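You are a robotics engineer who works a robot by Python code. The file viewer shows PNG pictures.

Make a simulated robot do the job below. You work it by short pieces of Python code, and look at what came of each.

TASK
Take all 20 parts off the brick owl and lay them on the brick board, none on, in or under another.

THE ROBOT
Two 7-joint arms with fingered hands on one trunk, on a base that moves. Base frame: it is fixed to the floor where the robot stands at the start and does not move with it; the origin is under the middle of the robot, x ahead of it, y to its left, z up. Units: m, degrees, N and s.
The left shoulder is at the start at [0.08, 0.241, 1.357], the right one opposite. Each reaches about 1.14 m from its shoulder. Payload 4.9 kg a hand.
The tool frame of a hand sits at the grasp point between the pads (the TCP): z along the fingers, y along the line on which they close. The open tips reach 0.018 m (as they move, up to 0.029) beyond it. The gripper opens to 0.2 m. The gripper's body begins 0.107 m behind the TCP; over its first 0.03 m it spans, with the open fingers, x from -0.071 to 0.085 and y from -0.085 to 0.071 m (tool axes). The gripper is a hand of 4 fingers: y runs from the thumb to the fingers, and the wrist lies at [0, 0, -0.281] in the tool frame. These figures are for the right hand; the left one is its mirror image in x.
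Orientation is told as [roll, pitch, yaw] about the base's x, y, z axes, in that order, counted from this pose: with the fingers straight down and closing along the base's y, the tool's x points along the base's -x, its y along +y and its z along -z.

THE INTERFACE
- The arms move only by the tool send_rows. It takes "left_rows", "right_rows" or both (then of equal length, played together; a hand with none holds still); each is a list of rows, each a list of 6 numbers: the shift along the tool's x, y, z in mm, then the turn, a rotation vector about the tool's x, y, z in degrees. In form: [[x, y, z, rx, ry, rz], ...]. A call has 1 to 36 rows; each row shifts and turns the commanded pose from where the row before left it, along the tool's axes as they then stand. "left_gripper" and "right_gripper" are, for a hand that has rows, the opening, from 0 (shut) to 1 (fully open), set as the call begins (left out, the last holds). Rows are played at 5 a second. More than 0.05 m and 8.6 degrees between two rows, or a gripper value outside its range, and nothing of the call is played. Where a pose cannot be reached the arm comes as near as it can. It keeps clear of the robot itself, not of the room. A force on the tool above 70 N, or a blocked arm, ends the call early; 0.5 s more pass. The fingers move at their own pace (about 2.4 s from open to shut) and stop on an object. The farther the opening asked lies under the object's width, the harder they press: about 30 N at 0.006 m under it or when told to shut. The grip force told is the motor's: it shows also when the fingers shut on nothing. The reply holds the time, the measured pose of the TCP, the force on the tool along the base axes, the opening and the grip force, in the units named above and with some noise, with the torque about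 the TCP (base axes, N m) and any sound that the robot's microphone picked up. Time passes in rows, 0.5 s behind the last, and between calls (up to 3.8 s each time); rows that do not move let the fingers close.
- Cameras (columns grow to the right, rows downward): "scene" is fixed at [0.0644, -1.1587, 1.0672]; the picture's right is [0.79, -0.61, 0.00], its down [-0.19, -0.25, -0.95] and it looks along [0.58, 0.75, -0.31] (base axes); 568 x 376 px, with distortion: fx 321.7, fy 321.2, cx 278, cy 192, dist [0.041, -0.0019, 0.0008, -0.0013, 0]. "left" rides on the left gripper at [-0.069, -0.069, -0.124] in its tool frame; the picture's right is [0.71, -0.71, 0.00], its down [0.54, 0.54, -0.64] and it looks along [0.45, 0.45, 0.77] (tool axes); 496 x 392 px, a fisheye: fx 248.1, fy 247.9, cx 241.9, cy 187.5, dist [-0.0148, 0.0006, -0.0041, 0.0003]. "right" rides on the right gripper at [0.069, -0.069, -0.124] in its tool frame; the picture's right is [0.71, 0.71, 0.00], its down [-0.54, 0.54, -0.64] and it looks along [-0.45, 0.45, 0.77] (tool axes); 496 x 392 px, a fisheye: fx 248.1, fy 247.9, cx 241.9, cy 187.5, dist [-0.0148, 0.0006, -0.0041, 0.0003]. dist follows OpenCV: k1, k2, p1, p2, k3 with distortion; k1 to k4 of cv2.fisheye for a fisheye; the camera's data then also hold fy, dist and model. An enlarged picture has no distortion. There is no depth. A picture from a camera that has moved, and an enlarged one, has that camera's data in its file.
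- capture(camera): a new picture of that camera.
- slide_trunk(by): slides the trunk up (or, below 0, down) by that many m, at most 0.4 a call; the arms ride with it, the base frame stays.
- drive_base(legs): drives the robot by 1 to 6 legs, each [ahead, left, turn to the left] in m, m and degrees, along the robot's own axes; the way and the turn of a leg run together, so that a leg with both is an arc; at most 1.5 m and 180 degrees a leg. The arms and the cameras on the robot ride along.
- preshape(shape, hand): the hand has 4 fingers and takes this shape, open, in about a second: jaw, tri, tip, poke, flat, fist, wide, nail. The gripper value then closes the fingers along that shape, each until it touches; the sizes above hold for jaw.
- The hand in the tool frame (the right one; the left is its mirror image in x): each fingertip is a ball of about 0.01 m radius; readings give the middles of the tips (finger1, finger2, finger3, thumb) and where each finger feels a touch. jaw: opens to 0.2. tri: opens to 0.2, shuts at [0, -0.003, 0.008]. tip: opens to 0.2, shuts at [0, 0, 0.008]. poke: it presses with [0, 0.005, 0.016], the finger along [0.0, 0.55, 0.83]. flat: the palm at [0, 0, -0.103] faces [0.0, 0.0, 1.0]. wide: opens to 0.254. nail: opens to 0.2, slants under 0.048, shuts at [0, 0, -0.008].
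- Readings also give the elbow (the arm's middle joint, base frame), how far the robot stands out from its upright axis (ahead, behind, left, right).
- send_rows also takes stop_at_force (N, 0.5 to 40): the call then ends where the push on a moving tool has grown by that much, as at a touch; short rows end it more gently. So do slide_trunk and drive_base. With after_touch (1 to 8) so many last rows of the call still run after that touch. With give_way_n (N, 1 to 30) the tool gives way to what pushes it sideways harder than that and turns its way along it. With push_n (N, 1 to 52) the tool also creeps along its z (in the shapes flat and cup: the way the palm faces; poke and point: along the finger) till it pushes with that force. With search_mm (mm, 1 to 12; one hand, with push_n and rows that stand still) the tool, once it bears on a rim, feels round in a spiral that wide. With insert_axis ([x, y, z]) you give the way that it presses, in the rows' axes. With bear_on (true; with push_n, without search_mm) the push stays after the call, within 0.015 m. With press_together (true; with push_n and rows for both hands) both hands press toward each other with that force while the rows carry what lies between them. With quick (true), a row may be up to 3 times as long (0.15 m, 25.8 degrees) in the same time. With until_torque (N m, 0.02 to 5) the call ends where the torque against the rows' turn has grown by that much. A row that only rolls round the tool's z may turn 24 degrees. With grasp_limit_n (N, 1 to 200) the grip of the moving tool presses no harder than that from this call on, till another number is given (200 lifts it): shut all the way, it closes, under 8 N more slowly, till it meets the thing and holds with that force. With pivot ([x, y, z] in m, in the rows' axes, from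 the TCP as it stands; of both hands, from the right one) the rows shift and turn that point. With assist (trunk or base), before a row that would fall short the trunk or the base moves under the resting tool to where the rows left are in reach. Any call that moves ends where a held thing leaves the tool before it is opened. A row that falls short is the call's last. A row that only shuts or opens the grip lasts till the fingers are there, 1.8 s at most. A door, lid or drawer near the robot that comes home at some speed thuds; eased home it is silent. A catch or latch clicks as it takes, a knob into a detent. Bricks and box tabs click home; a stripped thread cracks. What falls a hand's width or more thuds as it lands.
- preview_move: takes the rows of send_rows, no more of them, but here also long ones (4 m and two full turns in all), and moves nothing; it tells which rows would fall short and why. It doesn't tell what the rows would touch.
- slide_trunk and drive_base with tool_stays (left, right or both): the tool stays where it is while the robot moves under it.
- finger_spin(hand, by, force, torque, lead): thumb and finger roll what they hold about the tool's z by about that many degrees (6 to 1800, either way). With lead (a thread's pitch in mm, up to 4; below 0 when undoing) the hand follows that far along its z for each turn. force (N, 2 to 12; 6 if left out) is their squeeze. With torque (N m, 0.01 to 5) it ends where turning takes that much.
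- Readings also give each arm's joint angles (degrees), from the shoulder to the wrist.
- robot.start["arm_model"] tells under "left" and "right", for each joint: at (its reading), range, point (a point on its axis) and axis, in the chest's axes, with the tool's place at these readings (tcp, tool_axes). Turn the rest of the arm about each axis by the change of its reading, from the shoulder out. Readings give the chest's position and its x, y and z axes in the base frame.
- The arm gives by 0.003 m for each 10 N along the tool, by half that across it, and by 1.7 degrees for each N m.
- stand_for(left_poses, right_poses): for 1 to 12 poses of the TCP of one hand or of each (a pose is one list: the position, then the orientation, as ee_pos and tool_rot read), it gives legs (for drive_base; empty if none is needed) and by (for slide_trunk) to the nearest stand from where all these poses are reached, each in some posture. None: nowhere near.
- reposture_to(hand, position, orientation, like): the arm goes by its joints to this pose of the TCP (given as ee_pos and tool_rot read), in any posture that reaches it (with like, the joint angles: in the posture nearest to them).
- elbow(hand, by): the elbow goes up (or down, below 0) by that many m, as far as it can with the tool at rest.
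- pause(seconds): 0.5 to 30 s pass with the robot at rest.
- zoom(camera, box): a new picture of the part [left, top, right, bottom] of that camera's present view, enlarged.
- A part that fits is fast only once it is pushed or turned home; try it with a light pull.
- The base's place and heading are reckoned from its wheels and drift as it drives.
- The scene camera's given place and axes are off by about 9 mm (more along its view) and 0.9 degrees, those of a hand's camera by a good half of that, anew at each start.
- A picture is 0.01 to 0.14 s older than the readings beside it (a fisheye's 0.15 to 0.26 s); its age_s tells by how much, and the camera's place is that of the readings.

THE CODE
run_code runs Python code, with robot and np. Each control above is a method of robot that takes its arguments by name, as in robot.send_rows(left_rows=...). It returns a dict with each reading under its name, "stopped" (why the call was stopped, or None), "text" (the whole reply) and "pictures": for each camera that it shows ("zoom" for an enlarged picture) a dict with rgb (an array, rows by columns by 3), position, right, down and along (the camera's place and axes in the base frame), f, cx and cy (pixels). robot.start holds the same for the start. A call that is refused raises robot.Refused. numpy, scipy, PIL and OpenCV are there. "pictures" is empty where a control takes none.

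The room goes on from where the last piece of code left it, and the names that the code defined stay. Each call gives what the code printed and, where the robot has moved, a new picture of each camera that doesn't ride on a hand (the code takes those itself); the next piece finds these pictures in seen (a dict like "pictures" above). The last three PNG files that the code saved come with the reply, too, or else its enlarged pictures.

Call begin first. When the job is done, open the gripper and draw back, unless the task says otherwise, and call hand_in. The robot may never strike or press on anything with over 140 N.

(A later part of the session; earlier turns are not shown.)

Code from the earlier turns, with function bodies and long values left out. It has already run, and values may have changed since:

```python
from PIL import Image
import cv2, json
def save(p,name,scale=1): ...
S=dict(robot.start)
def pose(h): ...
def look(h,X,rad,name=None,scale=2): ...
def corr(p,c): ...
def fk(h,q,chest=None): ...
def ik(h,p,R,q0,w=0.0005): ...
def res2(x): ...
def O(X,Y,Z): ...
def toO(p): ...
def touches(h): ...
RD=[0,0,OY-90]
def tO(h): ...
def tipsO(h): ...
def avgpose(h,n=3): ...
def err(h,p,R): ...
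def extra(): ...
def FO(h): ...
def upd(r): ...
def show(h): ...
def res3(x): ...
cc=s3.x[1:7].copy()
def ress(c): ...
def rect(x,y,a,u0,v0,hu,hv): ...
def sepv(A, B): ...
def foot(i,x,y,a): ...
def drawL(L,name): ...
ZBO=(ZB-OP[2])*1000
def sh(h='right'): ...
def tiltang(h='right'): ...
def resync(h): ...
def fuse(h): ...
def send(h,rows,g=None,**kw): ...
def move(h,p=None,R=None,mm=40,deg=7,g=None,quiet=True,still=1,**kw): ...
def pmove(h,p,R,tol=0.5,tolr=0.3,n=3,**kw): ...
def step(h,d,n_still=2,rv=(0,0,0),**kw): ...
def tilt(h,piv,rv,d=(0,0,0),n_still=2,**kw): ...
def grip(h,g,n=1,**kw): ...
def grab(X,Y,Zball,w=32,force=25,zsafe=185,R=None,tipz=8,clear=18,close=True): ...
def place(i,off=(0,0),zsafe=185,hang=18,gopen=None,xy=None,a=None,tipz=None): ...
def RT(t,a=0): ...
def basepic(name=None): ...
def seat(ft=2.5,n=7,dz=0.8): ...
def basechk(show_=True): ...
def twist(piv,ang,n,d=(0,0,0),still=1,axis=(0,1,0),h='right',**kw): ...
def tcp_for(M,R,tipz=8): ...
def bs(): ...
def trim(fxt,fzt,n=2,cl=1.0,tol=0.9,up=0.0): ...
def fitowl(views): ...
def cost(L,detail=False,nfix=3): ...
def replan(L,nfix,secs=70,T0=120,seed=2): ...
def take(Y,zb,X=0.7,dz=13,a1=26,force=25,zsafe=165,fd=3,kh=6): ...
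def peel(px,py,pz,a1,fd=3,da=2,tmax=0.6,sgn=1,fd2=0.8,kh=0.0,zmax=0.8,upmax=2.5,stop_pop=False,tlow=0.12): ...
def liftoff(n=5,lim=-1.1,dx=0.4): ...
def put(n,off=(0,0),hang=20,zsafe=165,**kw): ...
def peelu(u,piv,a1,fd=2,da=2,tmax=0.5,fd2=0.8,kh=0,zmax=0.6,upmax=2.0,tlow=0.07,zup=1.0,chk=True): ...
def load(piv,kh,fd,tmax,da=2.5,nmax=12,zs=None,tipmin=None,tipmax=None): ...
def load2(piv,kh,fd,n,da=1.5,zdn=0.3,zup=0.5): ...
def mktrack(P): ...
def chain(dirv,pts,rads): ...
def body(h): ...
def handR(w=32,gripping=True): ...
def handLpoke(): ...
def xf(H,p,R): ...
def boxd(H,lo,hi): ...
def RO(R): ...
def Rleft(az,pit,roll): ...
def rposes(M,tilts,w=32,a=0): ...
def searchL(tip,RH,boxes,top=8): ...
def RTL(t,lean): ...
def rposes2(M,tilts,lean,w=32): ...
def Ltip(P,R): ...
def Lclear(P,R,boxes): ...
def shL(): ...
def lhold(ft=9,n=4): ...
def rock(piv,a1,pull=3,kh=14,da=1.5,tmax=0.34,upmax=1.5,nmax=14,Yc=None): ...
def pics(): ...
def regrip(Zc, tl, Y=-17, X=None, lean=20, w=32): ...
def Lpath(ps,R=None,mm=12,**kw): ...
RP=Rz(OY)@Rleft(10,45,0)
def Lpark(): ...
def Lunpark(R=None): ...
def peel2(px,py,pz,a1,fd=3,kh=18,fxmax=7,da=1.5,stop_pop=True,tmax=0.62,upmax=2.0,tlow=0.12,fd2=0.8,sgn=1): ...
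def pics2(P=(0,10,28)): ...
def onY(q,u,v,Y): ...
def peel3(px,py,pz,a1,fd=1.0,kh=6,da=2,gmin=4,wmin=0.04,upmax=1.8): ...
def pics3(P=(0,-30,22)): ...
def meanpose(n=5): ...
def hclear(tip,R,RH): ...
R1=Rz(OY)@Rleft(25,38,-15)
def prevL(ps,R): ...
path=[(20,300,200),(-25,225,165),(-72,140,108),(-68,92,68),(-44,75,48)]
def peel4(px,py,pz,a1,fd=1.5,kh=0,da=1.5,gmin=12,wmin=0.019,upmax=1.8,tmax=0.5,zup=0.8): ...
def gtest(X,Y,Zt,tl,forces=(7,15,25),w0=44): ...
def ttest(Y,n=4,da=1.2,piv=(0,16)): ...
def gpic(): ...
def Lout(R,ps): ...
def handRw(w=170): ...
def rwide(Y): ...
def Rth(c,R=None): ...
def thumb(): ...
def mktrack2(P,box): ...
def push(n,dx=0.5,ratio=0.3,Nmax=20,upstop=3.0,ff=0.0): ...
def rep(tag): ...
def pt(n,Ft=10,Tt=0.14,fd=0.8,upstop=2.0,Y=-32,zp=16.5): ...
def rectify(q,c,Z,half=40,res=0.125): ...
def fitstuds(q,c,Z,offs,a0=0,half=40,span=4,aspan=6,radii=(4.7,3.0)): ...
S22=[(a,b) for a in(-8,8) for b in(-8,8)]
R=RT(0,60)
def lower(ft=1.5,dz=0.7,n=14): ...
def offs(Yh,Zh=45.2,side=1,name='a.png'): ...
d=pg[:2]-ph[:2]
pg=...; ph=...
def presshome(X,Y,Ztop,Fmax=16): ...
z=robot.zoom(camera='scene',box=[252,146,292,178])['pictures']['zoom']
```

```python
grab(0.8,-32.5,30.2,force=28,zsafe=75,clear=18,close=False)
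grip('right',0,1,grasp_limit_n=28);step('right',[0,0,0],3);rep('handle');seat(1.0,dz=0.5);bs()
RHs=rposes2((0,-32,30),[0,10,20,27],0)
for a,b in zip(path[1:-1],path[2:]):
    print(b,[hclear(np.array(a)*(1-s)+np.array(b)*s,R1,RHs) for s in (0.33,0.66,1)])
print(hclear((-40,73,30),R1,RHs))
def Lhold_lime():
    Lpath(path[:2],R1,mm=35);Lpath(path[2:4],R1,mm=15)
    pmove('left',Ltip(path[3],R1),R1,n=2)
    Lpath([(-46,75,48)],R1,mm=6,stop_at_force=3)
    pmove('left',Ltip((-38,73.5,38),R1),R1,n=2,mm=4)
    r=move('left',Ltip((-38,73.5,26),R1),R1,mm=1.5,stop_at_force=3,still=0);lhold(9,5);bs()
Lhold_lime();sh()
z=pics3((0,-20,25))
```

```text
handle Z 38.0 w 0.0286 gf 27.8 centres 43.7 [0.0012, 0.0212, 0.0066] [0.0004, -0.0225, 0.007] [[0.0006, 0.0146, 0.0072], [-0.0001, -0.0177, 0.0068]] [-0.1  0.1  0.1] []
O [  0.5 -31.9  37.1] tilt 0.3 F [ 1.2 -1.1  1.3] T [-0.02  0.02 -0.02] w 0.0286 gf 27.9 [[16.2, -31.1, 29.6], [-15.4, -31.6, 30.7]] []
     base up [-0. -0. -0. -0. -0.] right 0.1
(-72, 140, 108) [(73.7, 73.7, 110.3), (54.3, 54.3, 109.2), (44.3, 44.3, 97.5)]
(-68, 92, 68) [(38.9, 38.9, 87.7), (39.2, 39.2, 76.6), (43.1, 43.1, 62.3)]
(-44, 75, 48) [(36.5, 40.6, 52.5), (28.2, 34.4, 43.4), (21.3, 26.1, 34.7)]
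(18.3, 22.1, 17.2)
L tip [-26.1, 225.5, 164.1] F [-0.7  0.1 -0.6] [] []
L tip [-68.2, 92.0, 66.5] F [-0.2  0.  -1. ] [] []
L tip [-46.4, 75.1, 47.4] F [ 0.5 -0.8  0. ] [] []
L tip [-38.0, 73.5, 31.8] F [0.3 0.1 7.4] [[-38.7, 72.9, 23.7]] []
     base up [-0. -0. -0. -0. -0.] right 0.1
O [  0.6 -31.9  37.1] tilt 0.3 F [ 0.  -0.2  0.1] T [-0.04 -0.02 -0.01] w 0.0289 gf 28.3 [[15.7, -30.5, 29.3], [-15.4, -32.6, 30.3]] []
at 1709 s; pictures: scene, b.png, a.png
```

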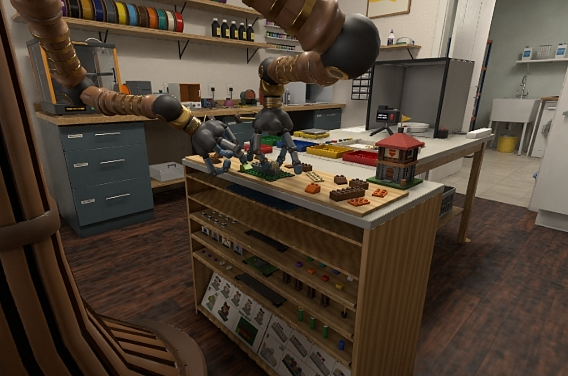

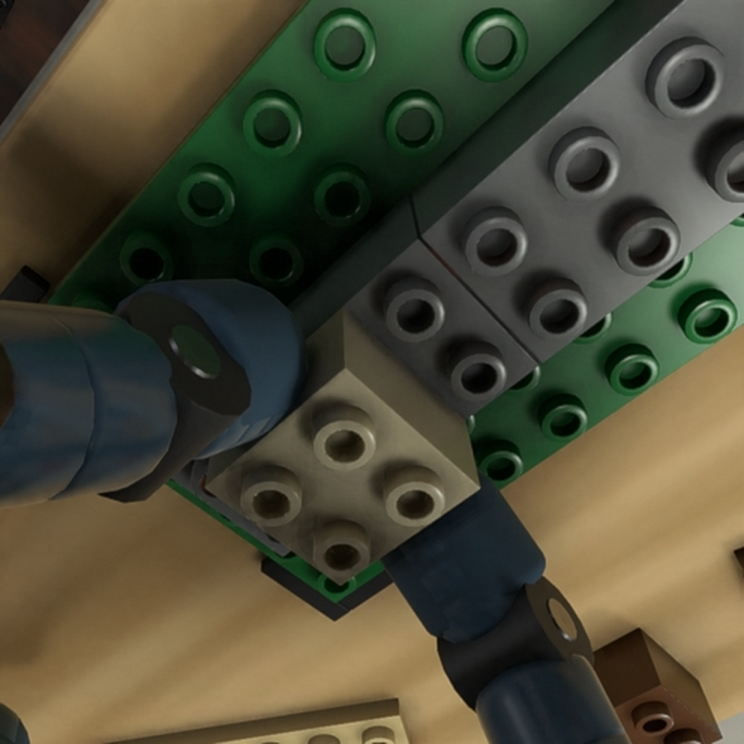

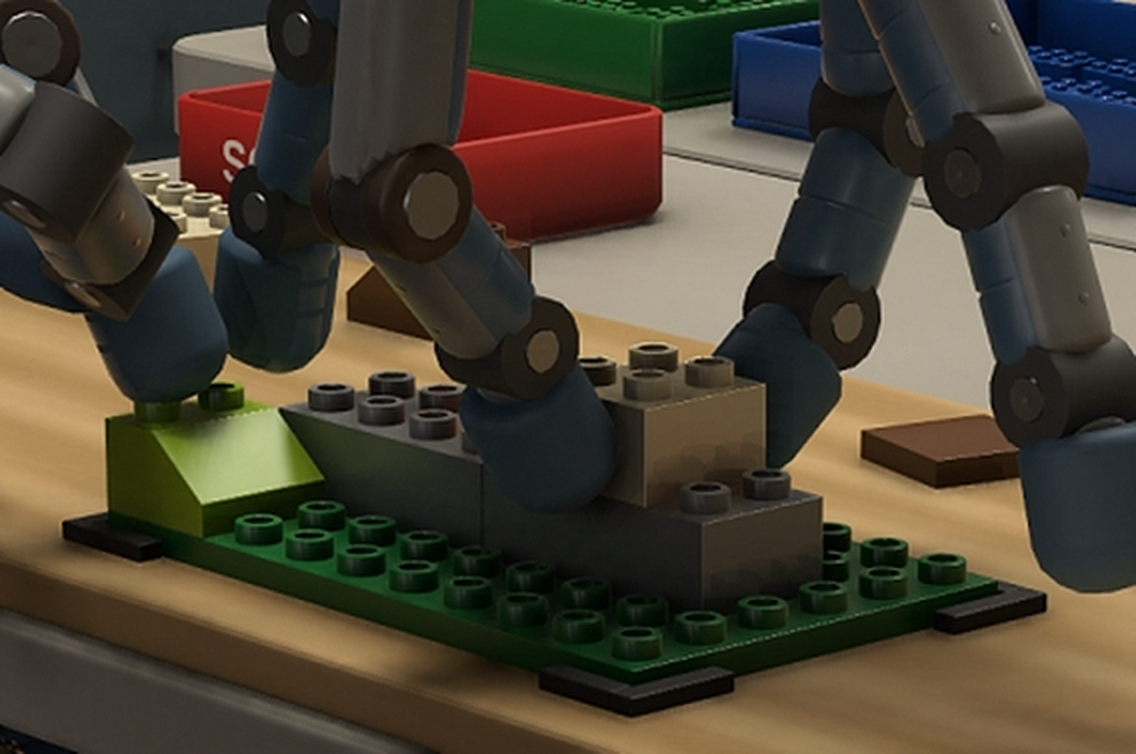

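```python
tk=mktrack2((-8,-56,21.5),[258,156,290,179])
def mid(): tp=tipsO('right');return (np.array(tp[1])+np.array(tp[3]))/2
def hp(n,Nmax=13,Mh=0.085,h=0.011,upstop=2.0,dx=0.7,fd=0.5,Y=-32):
    Tf=None
    for k in range(n):
        f,t=FO('right');N=-f[0];Tpin=-t[1]+N*0.007
        Tt=min(Mh-N*h,0.06);Tf=Tpin if Tf is None else 0.5*Tf+0.5*Tpin
        da=float(np.clip((Tt-Tf)*9,-0.6,0.6));dz=float(np.clip(0.25*(f[2]-fd),-0.5,0.8));c=mid()
        r=tilt('right',(c[0],Y,c[2]),(0,da,0),d=(dx if N<Nmax else 0,float(np.clip(0.15*f[1],-.3,.3)),dz),n_still=2)
        f,t=FO('right');o,_=basechk(False);tr=tk()
        print('%4.1f'%tiltang(),'F',f,'Tp %.2f'%(-t[1]-f[0]*0.007),'gf',S['right_grasp_force'],'mid',mid().round(1),'stud',float(tr[0]),float(tr[1]),'up',o[:,1].max().round(1),'r',o[:,0].mean().round(1),'L',FO('left')[0][[0,2]],*extra())
        if r['stopped'] or o[:,1].max()>1.5 or S['right_grasp_force']<15 or f[2]>7 or o[:,0].mean()>3.2: print('ABORT');return False
        if tr[1]>upstop or extra(): return True
hp(18)
z=pics3((0,-20,25))
```

```text
0.3 F [-1.1 -0.1  0. ] Tp -0.01 gf 28.2 mid [  0.2 -31.6  30. ] stud 0.0 0.0 up -0.0 r 0.1 L [0.1 7.5]
 0.9 F [-2.5  0.8  0.5] Tp 0.07 gf 27.5 mid [  1.7 -31.4  31.4] stud 0.4 0.2 up 0.1 r 0.5 L [1.  6.2]
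 0.9 F [-4.9  0.6  0.8] Tp 0.04 gf 28.1 mid [  2.  -31.4  31.4] stud 0.4 0.2 up 0.1 r 0.6 L [1.3 7. ]
 0.9 F [-5.   0.2  0.5] Tp 0.02 gf 27.7 mid [  2.1 -31.4  31.4] stud 0.4 0.2 up 0.1 r 0.6 L [-0.6  8.2]
 1.4 F [-6.2  0.4  0.8] Tp 0.00 gf 27.7 mid [  1.6 -31.7  31. ] stud 0.6 0.2 up 0.1 r 0.6 L [1.7 6.5]
 1.5 F [-8.   0.4  1.5] Tp 0.02 gf 28.2 mid [  1.9 -31.6  31. ] stud 0.6 0.2 up 0.1 r 0.6 L [1.  7.7]
 1.5 F [-8.8 -0.2  1.8] Tp -0.02 gf 27.8 mid [  2.1 -31.6  31. ] stud 0.6 0.2 up 0.1 r 0.6 L [1.5 6.9]
 1.5 F [-8.7 -0.9 -0. ] Tp -0.01 gf 28.3 mid [  2.1 -32.2  30. ] stud 0.6 0.4 up 0.1 r 0.6 L [1.5 6.9]
 1.6 F [-11.3  -0.4  -0.3] Tp -0.06 gf 28.2 mid [  1.2 -32.4  29.9] stud 0.6 0.4 up 0.1 r 0.6 L [1.6 7. ]
 1.7 F [-11.9  -1.    1.5] Tp -0.06 gf 27.7 mid [  1.9 -32.8  30.2] stud 0.6 0.4 up 0.1 r 0.7 L [1.8 7.6]
 1.7 F [-12.5  -0.9  -0.1] Tp -0.06 gf 28.1 mid [  2.2 -32.8  30.2] stud 0.8 0.4 up 0.3 r 0.7 L [1.5 6.7]
 1.7 F [-13.4  -0.5   0.3] Tp -0.08 gf 27.8 mid [  2.4 -32.8  30.4] stud 0.8 0.4 up 0.3 r 0.7 L [0.8 7.7]
 1.7 F [-13.2  -0.3   1. ] Tp -0.09 gf 28.2 mid [  2.4 -32.8  30.2] stud 0.8 0.6 up 0.3 r 0.7 L [1.1 7. ]
 1.7 F [-12.7  -0.8   2. ] Tp -0.06 gf 28.3 mid [  2.6 -32.4  28.2] stud 0.8 0.6 up 0.3 r 0.7 L [1.5 6.4] heard: pop
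at 1721 s; pictures: scene, b.png, a.png
```

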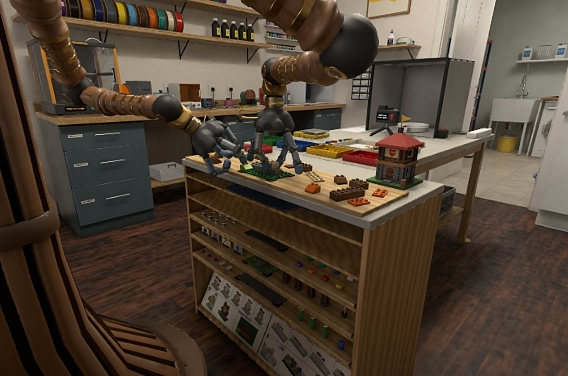

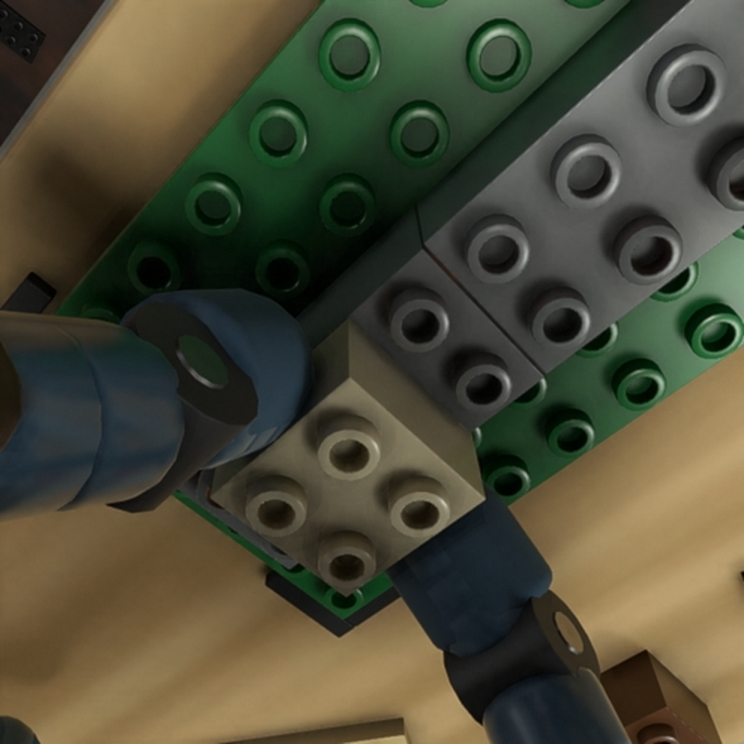

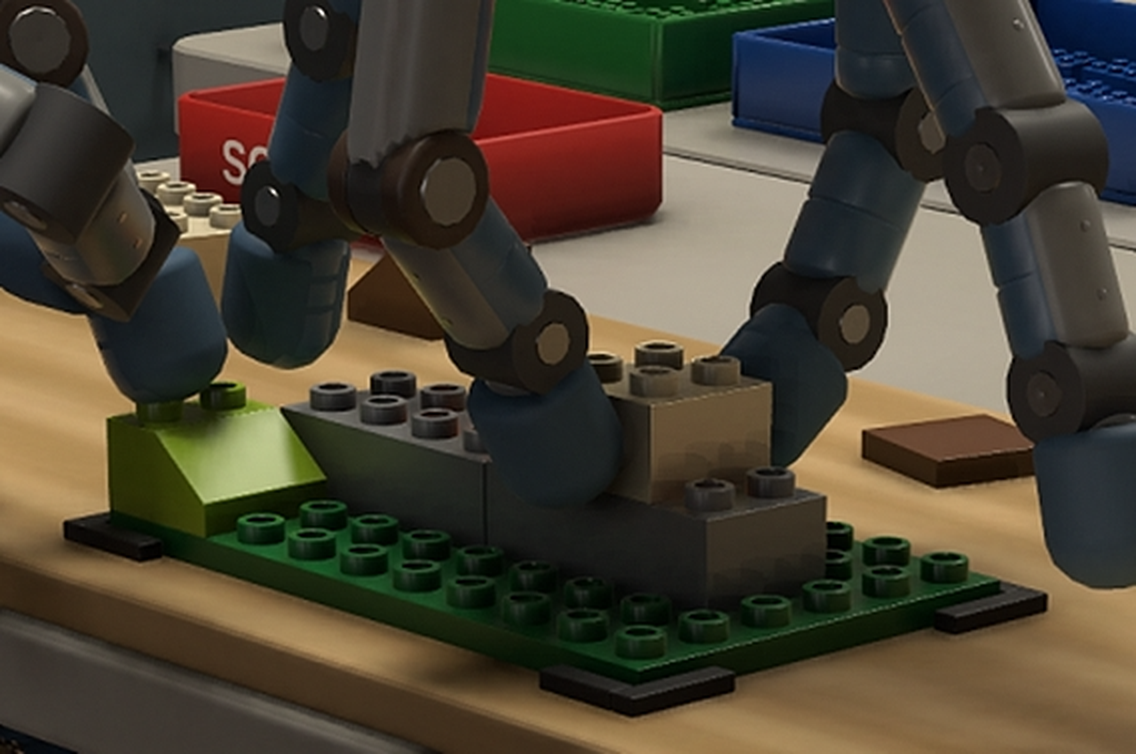

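```python
def arc(a1,Mh=0.095,h=0.011,da=1.0,fd=0.3,Y=-32,px=16.7,Nmax=12.5,log=True):
    while tiltang()<a1-0.4:
        f,t=FO('right');N=-f[0];Tpin=-t[1]+N*0.007
        Mhm=Tpin+N*h-f[2]*0.016      # moment at the handle's joint
        Mg=Mhm+N*0.0192
        # push wanted so that the handle joint sees Mh while the lower joint sees what it does now
        Nw=float(np.clip((Mg-Mh)/0.0192,0,Nmax))
        r=tilt('right',(px,Y,0.2),(0,da,0),d=(float(np.clip(0.4*(Nw-N),-1.2,0.7)),float(np.clip(0.15*f[1],-.3,.3)),float(np.clip(0.25*(f[2]-fd),-0.5,0.8))),n_still=2)
        f,t=FO('right');o,_=basechk(False);tr=tk();N=-f[0];Tpin=-t[1]+N*0.007
        print('%4.1f'%tiltang(),'F',f,'Tp %.2f Mh %.2f Mg %.2f'%(Tpin,Tpin+N*h-f[2]*0.016,Tpin+N*(h+0.0192)-f[2]*0.016),'gf',S['right_grasp_force'],'mid',mid().round(1),'stud',float(tr[0]),float(tr[1]),'up',o[:,1].max().round(1),'r',o[:,0].mean().round(1),'L',FO('left')[0][2],*extra())
        if r['stopped'] or o[:,1].max()>1.8 or S['right_grasp_force']<15 or f[2]>7 or o[:,0].mean()>3.2: print('ABORT');return False
    return True
arc(7)
z=pics3((0,-20,25))
```

```text
2.2 F [-13.4   0.5  -0.2] Tp -0.02 Mh 0.13 Mg 0.39 gf 27.7 mid [  2.8 -32.4  28.5] stud 1.0 0.8 up 0.3 r 0.7 L 6.8
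 3.3 F [-11.6   0.8   0. ] Tp 0.02 Mh 0.15 Mg 0.37 gf 28.0 mid [  4.2 -30.2  29.4] stud 1.2 1.0 up 0.3 r 0.7 L 8.1
 4.5 F [-11.7   1.2  -0.2] Tp 0.02 Mh 0.15 Mg 0.38 gf 28.2 mid [  4.8 -31.8  30.4] stud 1.4 1.6 up 0.3 r 0.7 L 7.2
 5.3 F [-14.8  -0.9   2.2] Tp -0.01 Mh 0.12 Mg 0.41 gf 28.4 mid [  4.6 -31.8  30.4] stud 1.6 1.8 up 0.3 r 0.7 L 6.3
 6.4 F [-11.2  -1.2   0.6] Tp 0.02 Mh 0.13 Mg 0.35 gf 28.1 mid [  4.8 -31.9  30.7] stud 1.8 2.2 up 0.3 r 0.7 L 7.3
 7.7 F [-10.3   0.6   1.7] Tp -0.13 Mh -0.04 Mg 0.16 gf 27.7 mid [  7.5 -32.4  33.7] stud 4.3 5.9 up 0.3 r 0.8 L 7.2
at 1726 s; pictures: scene, b.png, a.png
```

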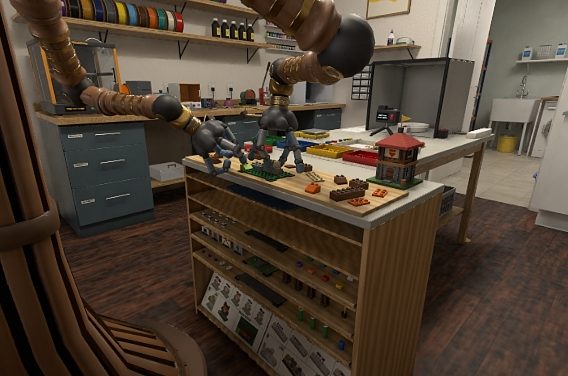

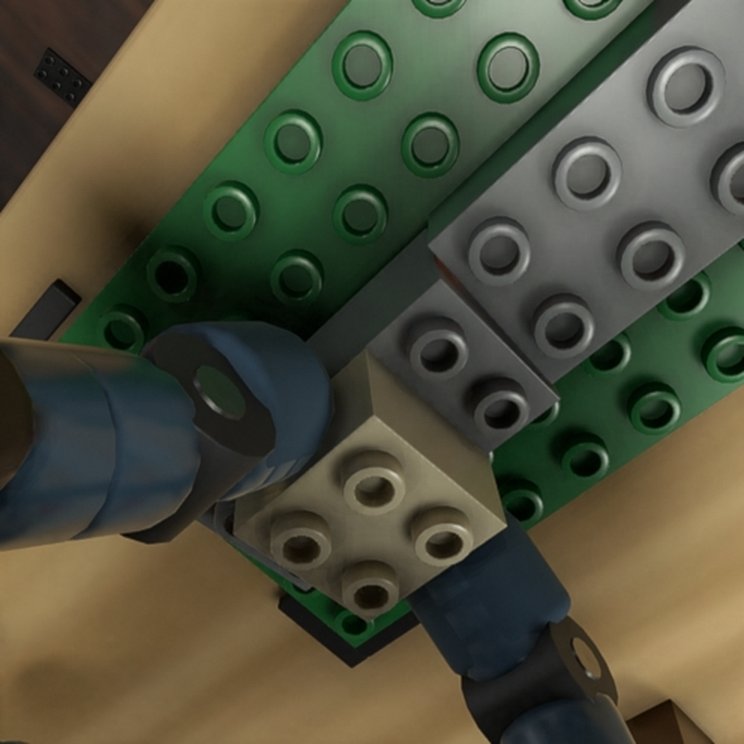

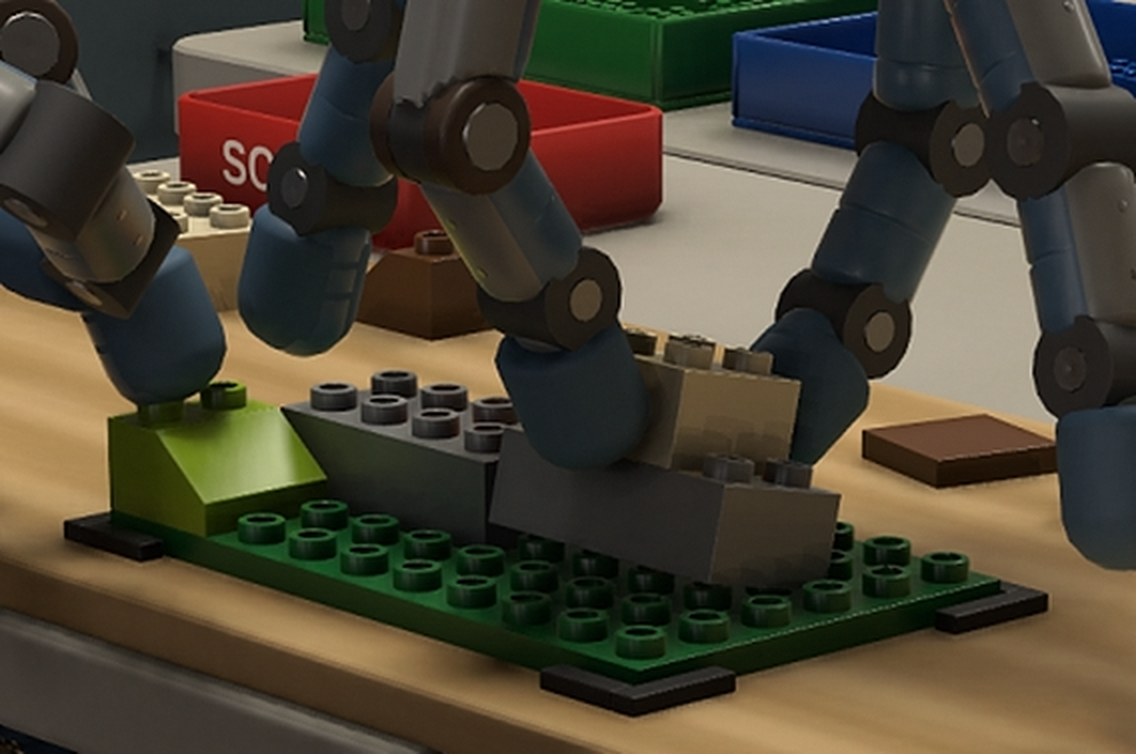

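```python
for k in range(4):
    f,t=FO('right')
    if -f[0]<5: break
    c=mid();tilt('right',(c[0],-32,c[2]),(0,0.8,0),d=(-1.0,0,0.2),n_still=1);sh()
ok=arc(27.5,Mh=0.04,da=2.0,fd=0.5,Nmax=4)
if ok: ok=liftoff(n=5,lim=-1.5)
z=pics3((0,-20,25))
```

```text
O [  9.  -32.9  40.1] tilt 8.0 F [-6.2  0.1  3. ] T [-0.02  0.09 -0.04] w 0.0293 gf 27.8 [[24.3, -31.3, 31.2], [-8.3, -32.3, 36.4]] []
O [  9.  -33.   40.2] tilt 8.6 F [-5.3  0.8  3.3] T [-0.03  0.11 -0.02] w 0.0295 gf 28.4 [[23.6, -32.2, 29.9], [-7.6, -33.5, 37.5]] []
O [  9.  -33.   40.2] tilt 9.6 F [-1.5  0.9  3.9] T [-0.01 -0.02 -0.05] w 0.029 gf 27.7 [[22.8, -32.2, 30.1], [-7.1, -33.1, 37.5]] []
11.2 F [-1.5  1.3  1.6] Tp 0.00 Mh -0.01 Mg 0.02 gf 28.2 mid [ 10. -32.  33.] stud 5.1 6.7 up 0.3 r 0.8 L 7.5
13.2 F [-0.3 -0.1 -0.3] Tp 0.08 Mh 0.09 Mg 0.10 gf 28.6 mid [ 10.  -31.7  33.2] stud 5.3 6.9 up 0.3 r 0.8 L 7.9
15.3 F [-1.4 -2.1 -0.4] Tp 0.06 Mh 0.08 Mg 0.11 gf 28.1 mid [ 11.6 -31.3  32.4] stud 5.5 7.2 up 0.3 r 0.8 L 8.2
17.6 F [-2.3 -0.3  1.4] Tp -0.06 Mh -0.06 Mg -0.02 gf 27.8 mid [ 12.3 -31.9  32.8] stud 7.2 8.8 up 0.3 r 0.8 L 6.9
19.1 F [-0.2 -0.  -0.2] Tp 0.00 Mh 0.01 Mg 0.01 gf 28.0 mid [ 14.2 -31.2  32.8] stud 8.4 9.2 up 0.3 r 0.8 L 7.7
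21.3 F [-0.4 -0.2 -0.1] Tp 0.00 Mh 0.01 Mg 0.02 gf 27.9 mid [ 15.7 -31.6  31.6] stud 9.0 9.6 up 0.3 r 0.8 L 9.4
23.5 F [-0.1 -0.3 -0.3] Tp 0.05 Mh 0.06 Mg 0.06 gf 27.7 mid [ 16.8 -31.1  33.7] stud 9.2 10.4 up 0.3 r 0.7 L 6.0
25.6 F [-0.3  0.3  0.2] Tp 0.01 Mh 0.01 Mg 0.02 gf 28.2 mid [ 17.8 -32.2  33.4] stud 10.0 10.8 up 0.3 r 0.7 L 7.9
27.3 F [ 0.   0.1 -0.1] Tp 0.02 Mh 0.02 Mg 0.02 gf 28.0 mid [ 18.5 -31.2  33.3] stud 10.8 11.4 up 0.3 r 0.7 L 8.0
lift [(-0.2, 0.3), (0.1, 0.3), (-0.2, 0.3), (-0.0, 0.3), (-0.0, 0.3)]
at 1740 s; pictures: scene, b.png, a.png
```

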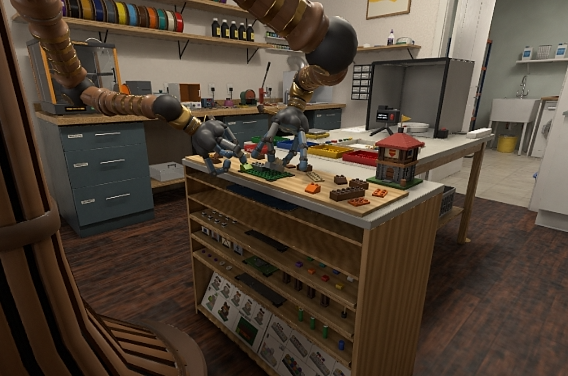

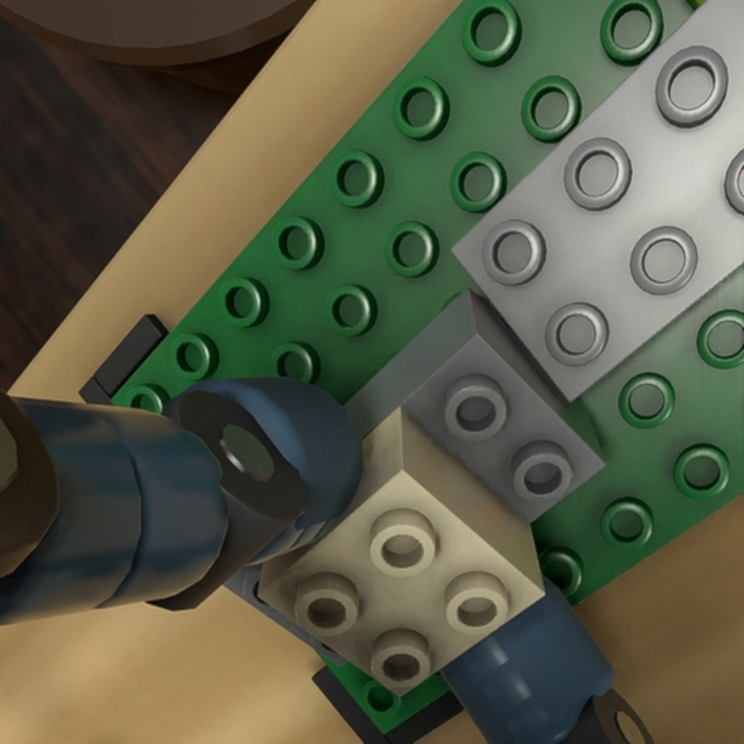

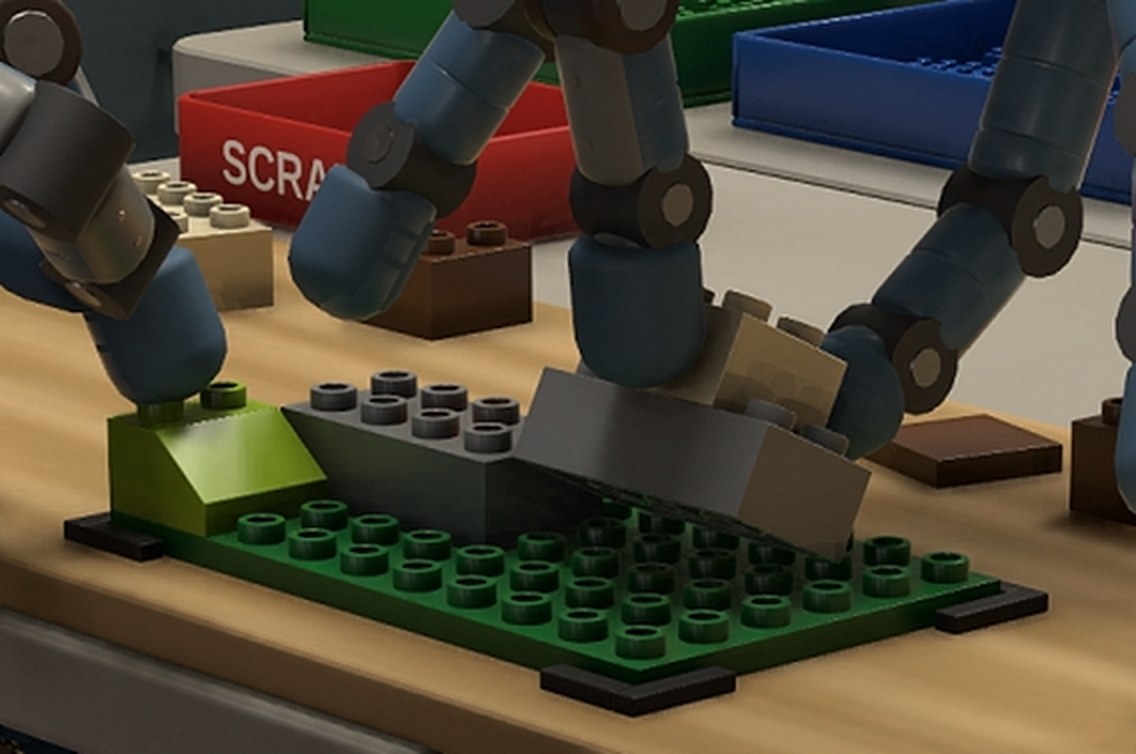

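```python
step('right',[1,-2,4],1);step('right',[1,-2,10],1);sh();bs()
Lout(R1,[(-40,73,40),(-47,76,50),(-68,92,68),(-72,140,108),(-25,225,165),(20,300,200)]);Lpath([(10,640,220)],RP,mm=35)
move('right',O(30,-36,90),None,mm=15);move('right',O(85,30,85),RD,mm=20,deg=5,still=2);rep('carry')
q=corr(look('right',O(55,72,0),0.06),cc)
im,res_,n=rectify(q,(55,72),ZBO+3,half=45)
for X in range(20,100,10): cv2.line(im,(0,int(n/2-(X-55)/res_)),(12,int(n/2-(X-55)/res_)),(255,0,0),1);cv2.putText(im,str(X),(14,int(n/2-(X-55)/res_)+4),0,0.45,(255,0,0))
for Y in range(40,120,10): cv2.line(im,(int(n/2-(Y-72)/res_),0),(int(n/2-(Y-72)/res_),12),(255,0,0),1);cv2.putText(im,str(Y),(int(n/2-(Y-72)/res_)-8,26),0,0.45,(255,0,0))
Image.fromarray(im).save('b.png')
z=robot.zoom(camera='scene',box=[234,120,314,184])['pictures']['zoom'];save(z,'a.png',1.5)
```

```text
O [ 25.2 -37.3  58.8] tilt 27.3 F [ 0.1 -0.3  0.7] T [ 0.02  0.01 -0.03] w 0.0284 gf 28.0 [[34.2, -36.9, 46.0], [6.1, -37.4, 59.8]] []
     base up [0.1 0.1 0.3 0.3 0.3] right 0.7
L tip [-47.2, 75.8, 48.0] F [ 0.8 -0.1 -0.4] [] []
L tip [17.9, 299.2, 198.7] F [-0.  -0.1  0.3] [] []
L tip [9.2, 638.5, 220.8] F [-0.4 -0.3  0.2] [] []
carry Z 85.4 w 0.0284 gf 28.2 centres 44.4 [0.0006, 0.0212, 0.0077] [-0.0001, -0.0232, 0.0068] [[-0.0003, 0.0152, 0.0074], [0.0001, -0.0177, 0.007]] [ 0.2  0.6 -0.5] []
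at 1754 s; pictures: scene, b.png, a.png
```

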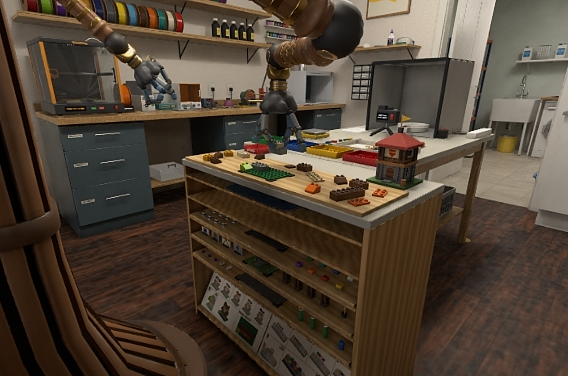

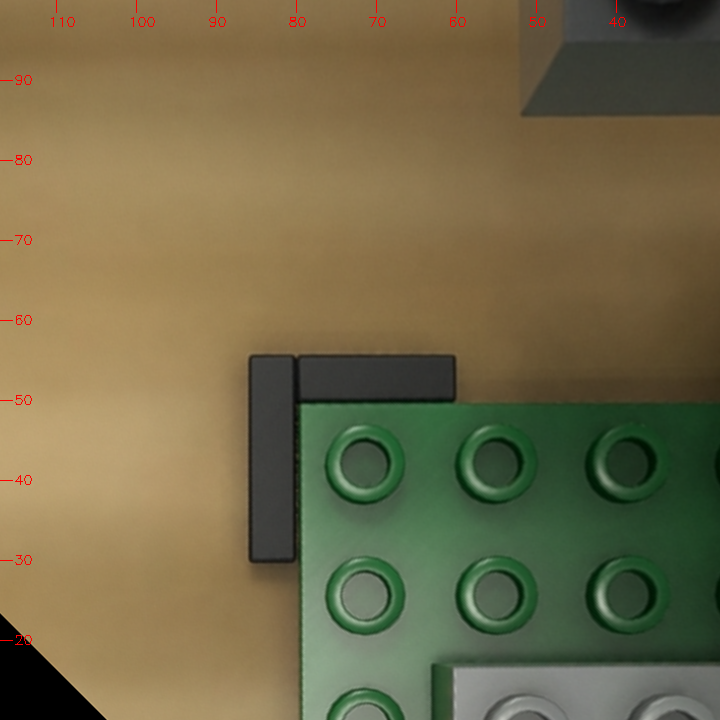

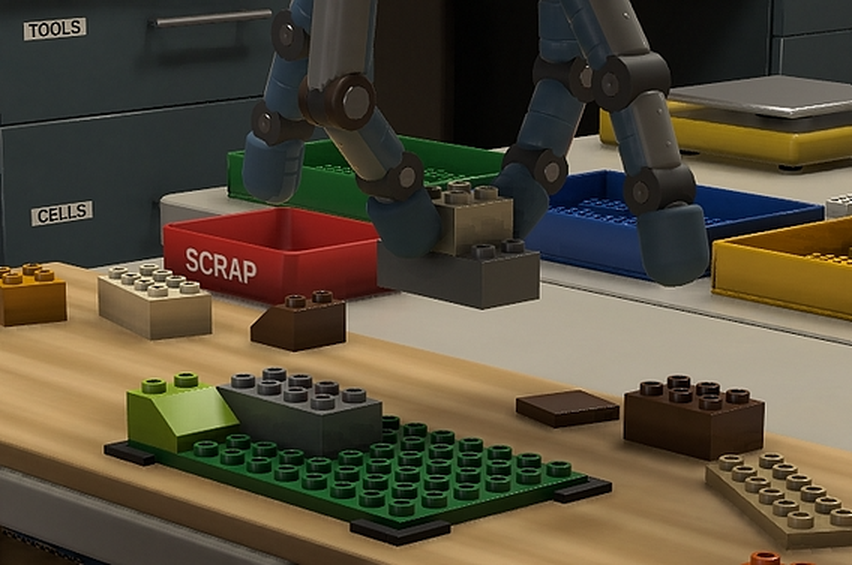

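```python
def tosite(Y=73):
    move('right',O(76,Y,70),RD,mm=15,still=1);pmove('right',O(76,Y,40),RD,n=3,tol=0.4,mm=8)
    lower(1.5,0.8,16)
    for i in range(10):
        f,t=FO('right')
        if f[0]>2.5: break
        step('right',[-0.8,0,float(np.clip(0.25*(f[2]-2.5),-.5,.5))],2);sh()
def sep(a1,Y=73,px=87.5,fd=3,kh=28,fxmax=10.5,da=1.0,fd2=2.5):
    Tf=None
    while tiltang()<a1-0.4:
        f,t=FO('right');Tf=-t[1] if Tf is None else 0.6*(-t[1])+0.4*Tf
        fx=float(np.clip(Tf*kh+0.8,0,fxmax))
        r=tilt('right',(px,Y,13.9),(0,da,0),d=(float(np.clip(0.4*(f[0]-fx),-1.2,1.5)),float(np.clip(0.15*f[1],-.3,.3)),float(np.clip((f[2]-fd)*0.3,-0.7,0.8))),n_still=2)
        f,t=FO('right');tp=tipsO('right');M1=-t[1]-f[0]*0.018
        print('%5.1f'%tiltang(),'F',f,'T',t,'M1 %.2f M2 %.2f'%(M1,M1-f[0]*0.0177),'gf',S['right_grasp_force'],'c',[(tp[k][0],tp[k][2]) for k in(1,3)],*extra())
        if r['stopped'] or S['right_grasp_force']<15 or abs(t[1])>0.6 or f[2]>10: print('ABORT');return False
    return True
def spic(name='a.png'):
    z=robot.zoom(camera='scene',box=[250,136,294,168])['pictures']['zoom'];save(z,name,2)
tosite();sep(7);spic();look('right',O(72,78,14),0.055,'b.png',1.5)
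```

```text
touch Z 30.3 w 0.0279 gf 27.6 centres 38.5 [-0.0006, 0.0183, 0.0068] [0.0003, -0.0202, 0.0061] [[0.0, 0.0154, 0.0061], [-0.0003, -0.0171, 0.0064]] [-1.3 -0.5  3.2] []
O [75.6 73.6 30.3] tilt 0.0 F [-0.3 -0.   3.9] T [-0.02 -0.01  0.03] w 0.0279 gf 27.9 [] []
O [75.6 73.5 30.3] tilt 0.0 F [-0.2 -0.4  4.8] T [-0.02  0.03 -0.03] w 0.0279 gf 27.9 [[90.6, 73.3, 24.1], [58.9, 74.5, 24.8]] []
O [73.2 73.  30.7] tilt 0.0 F [ 0.2 -0.1  1.8] T [-0.02 -0.01  0.  ] w 0.0279 gf 28.1 [[88.7, 73.2, 25.0], [55.4, 73.3, 24.7]] []
O [73.2 72.6 30.3] tilt 0.0 F [0.7 0.5 2.7] T [-0.02 -0.01  0.  ] w 0.0279 gf 28.1 [[88.2, 71.9, 25.0], [56.2, 73.2, 24.7]] []
O [72.1 72.2 29.6] tilt 0.0 F [ 0.4 -0.3  3.2] T [0.01 0.03 0.  ] w 0.0279 gf 28.3 [[87.3, 71.4, 23.2], [55.6, 72.3, 23.6]] []
O [72.1 72.1 29.7] tilt 0.0 F [ 1.7 -0.2  3.3] T [-0.02  0.02 -0.01] w 0.0279 gf 27.7 [[86.4, 72.2, 23.2], [54.9, 72.2, 24.5]] []
O [71.5 72.9 29. ] tilt -0.2 F [ 3.9 -0.6  1.9] T [ 0.04 -0.04  0.03] w 0.0276 gf 27.9 [[86.3, 72.1, 22.1], [53.6, 72.8, 22.4]] []
  0.9 F [ 2.3 -0.4  2.3] T [-0.01  0.08  0.01] M1 -0.12 M2 -0.16 gf 28.4 c [(89.7, 22.3), (51.3, 23.6)]
  2.2 F [ 1.2 -0.   3. ] T [-0.03 -0.04  0.01] M1 0.02 M2 -0.00 gf 28.3 c [(89.6, 24.5), (52.0, 25.8)] heard: click
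  3.1 F [0.8 0.1 1.3] T [-0.01 -0.04 -0.01] M1 0.03 M2 0.01 gf 28.1 c [(89.9, 24.5), (52.4, 26.3)]
  4.1 F [0.5 0.1 2.1] T [ 0.01 -0.03 -0.01] M1 0.02 M2 0.01 gf 28.5 c [(90.9, 23.2), (53.4, 25.7)]
  4.9 F [2.7 0.  3. ] T [-0.02 -0.04  0.  ] M1 -0.01 M2 -0.06 gf 28.5 c [(90.8, 23.0), (53.3, 26.0)]
  5.9 F [ 1.1 -0.2  1.3] T [-0.   -0.11  0.01] M1 0.09 M2 0.07 gf 28.3 c [(90.7, 23.8), (53.7, 26.6)]
  6.8 F [3.2 0.3 2.5] T [ 0.02 -0.16  0.01] M1 0.10 M2 0.05 gf 28.3 c [(90.5, 24.0), (53.6, 27.4)]
at 1778 s; pictures: scene, a.png, b.png
```

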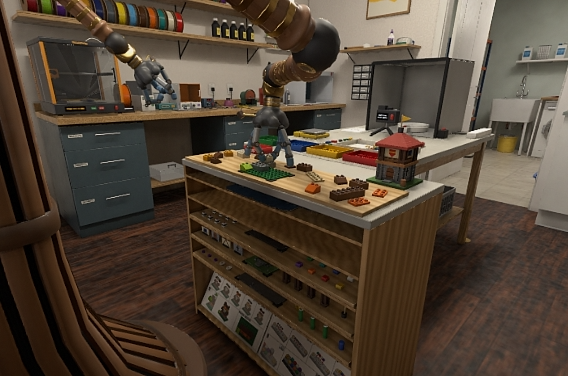

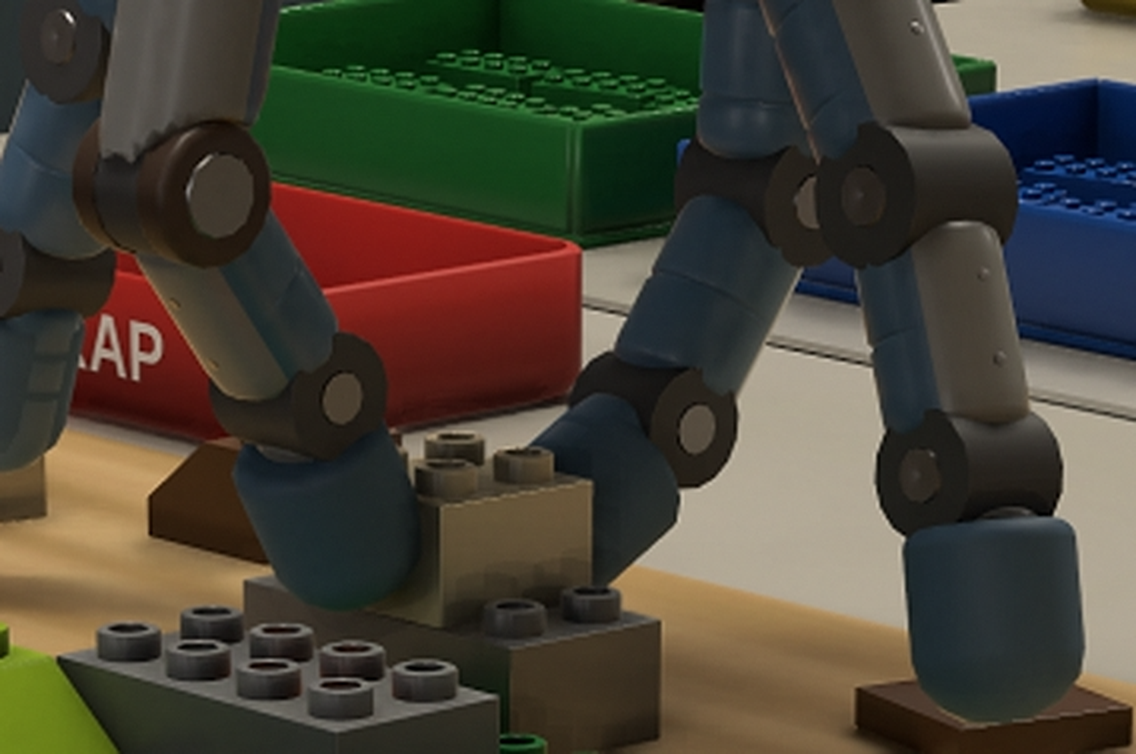

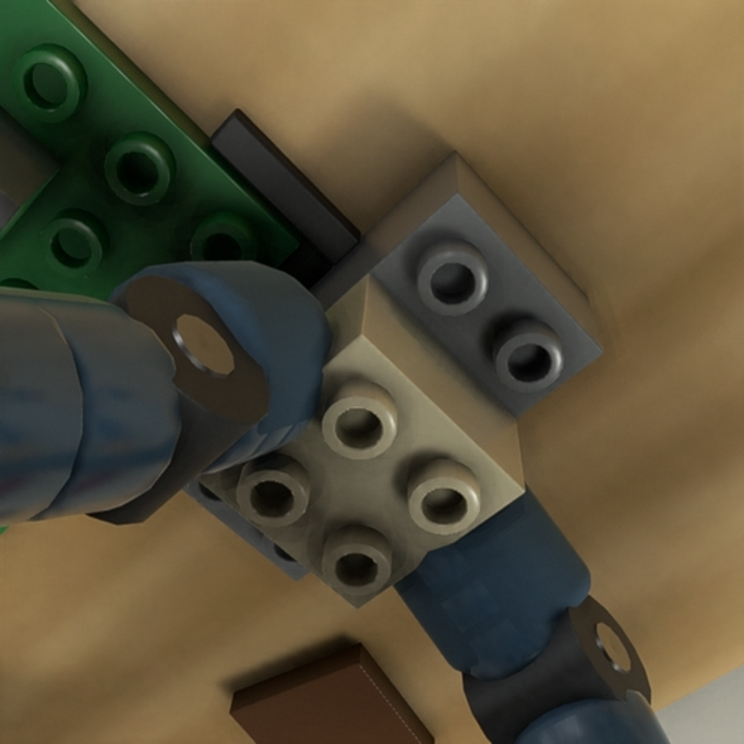

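```python
def sep2(a1,fx,Y=73,px=87,fd=3,da=1.0,n=20):
    for k in range(n):
        if tiltang()>a1-0.4: break
        f,t=FO('right')
        r=tilt('right',(px,Y,13.9),(0,da,0),d=(float(np.clip(0.4*(f[0]-fx),-1.5,1.5)),float(np.clip(0.15*f[1],-.3,.3)),float(np.clip((f[2]-fd)*0.3,-0.7,0.8))),n_still=1)
        f,t=FO('right');tp=tipsO('right');M1=-t[1]-f[0]*0.018
        print('%5.1f'%tiltang(),'F',f,'T',t,'M1 %.2f M2 %.2f'%(M1,M1-f[0]*0.0177),'gf',S['right_grasp_force'],'c',[(tp[k][0],tp[k][2]) for k in(1,3)],*extra())
        if r['stopped'] or S['right_grasp_force']<15 or abs(t[1])>0.6 or f[2]>10: print('ABORT');return False
    return True
sep2(12.5,10);spic();look('right',O(72,78,14),0.055,'b.png',1.5)
```

```text
7.6 F [3.9 0.1 2.7] T [-0.01 -0.14 -0.01] M1 0.07 M2 0.00 gf 27.5 c [(90.4, 24.0), (53.5, 27.9)]
  8.6 F [8.9 0.3 2.8] T [ 0.01 -0.37  0.  ] M1 0.21 M2 0.05 gf 27.8 c [(90.8, 23.1), (53.1, 28.2)]
  9.5 F [8.9 0.2 3.1] T [-0.02 -0.08  0.03] M1 -0.08 M2 -0.24 gf 27.8 c [(89.8, 23.9), (52.2, 29.6)] heard: pop
 10.6 F [7.4 0.2 3.8] T [ 0.01 -0.19  0.  ] M1 0.06 M2 -0.07 gf 28.7 c [(89.5, 24.0), (52.0, 30.4)]
 11.4 F [8.7 0.  2.6] T [-0.01 -0.17  0.03] M1 0.01 M2 -0.14 gf 27.8 c [(89.8, 24.0), (52.4, 30.9)]
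 12.4 F [10.4  1.   3.3] T [-0.   -0.2   0.01] M1 0.01 M2 -0.17 gf 28.0 c [(89.7, 24.2), (52.5, 31.8)]
at 1783 s; pictures: scene, a.png, b.png
```

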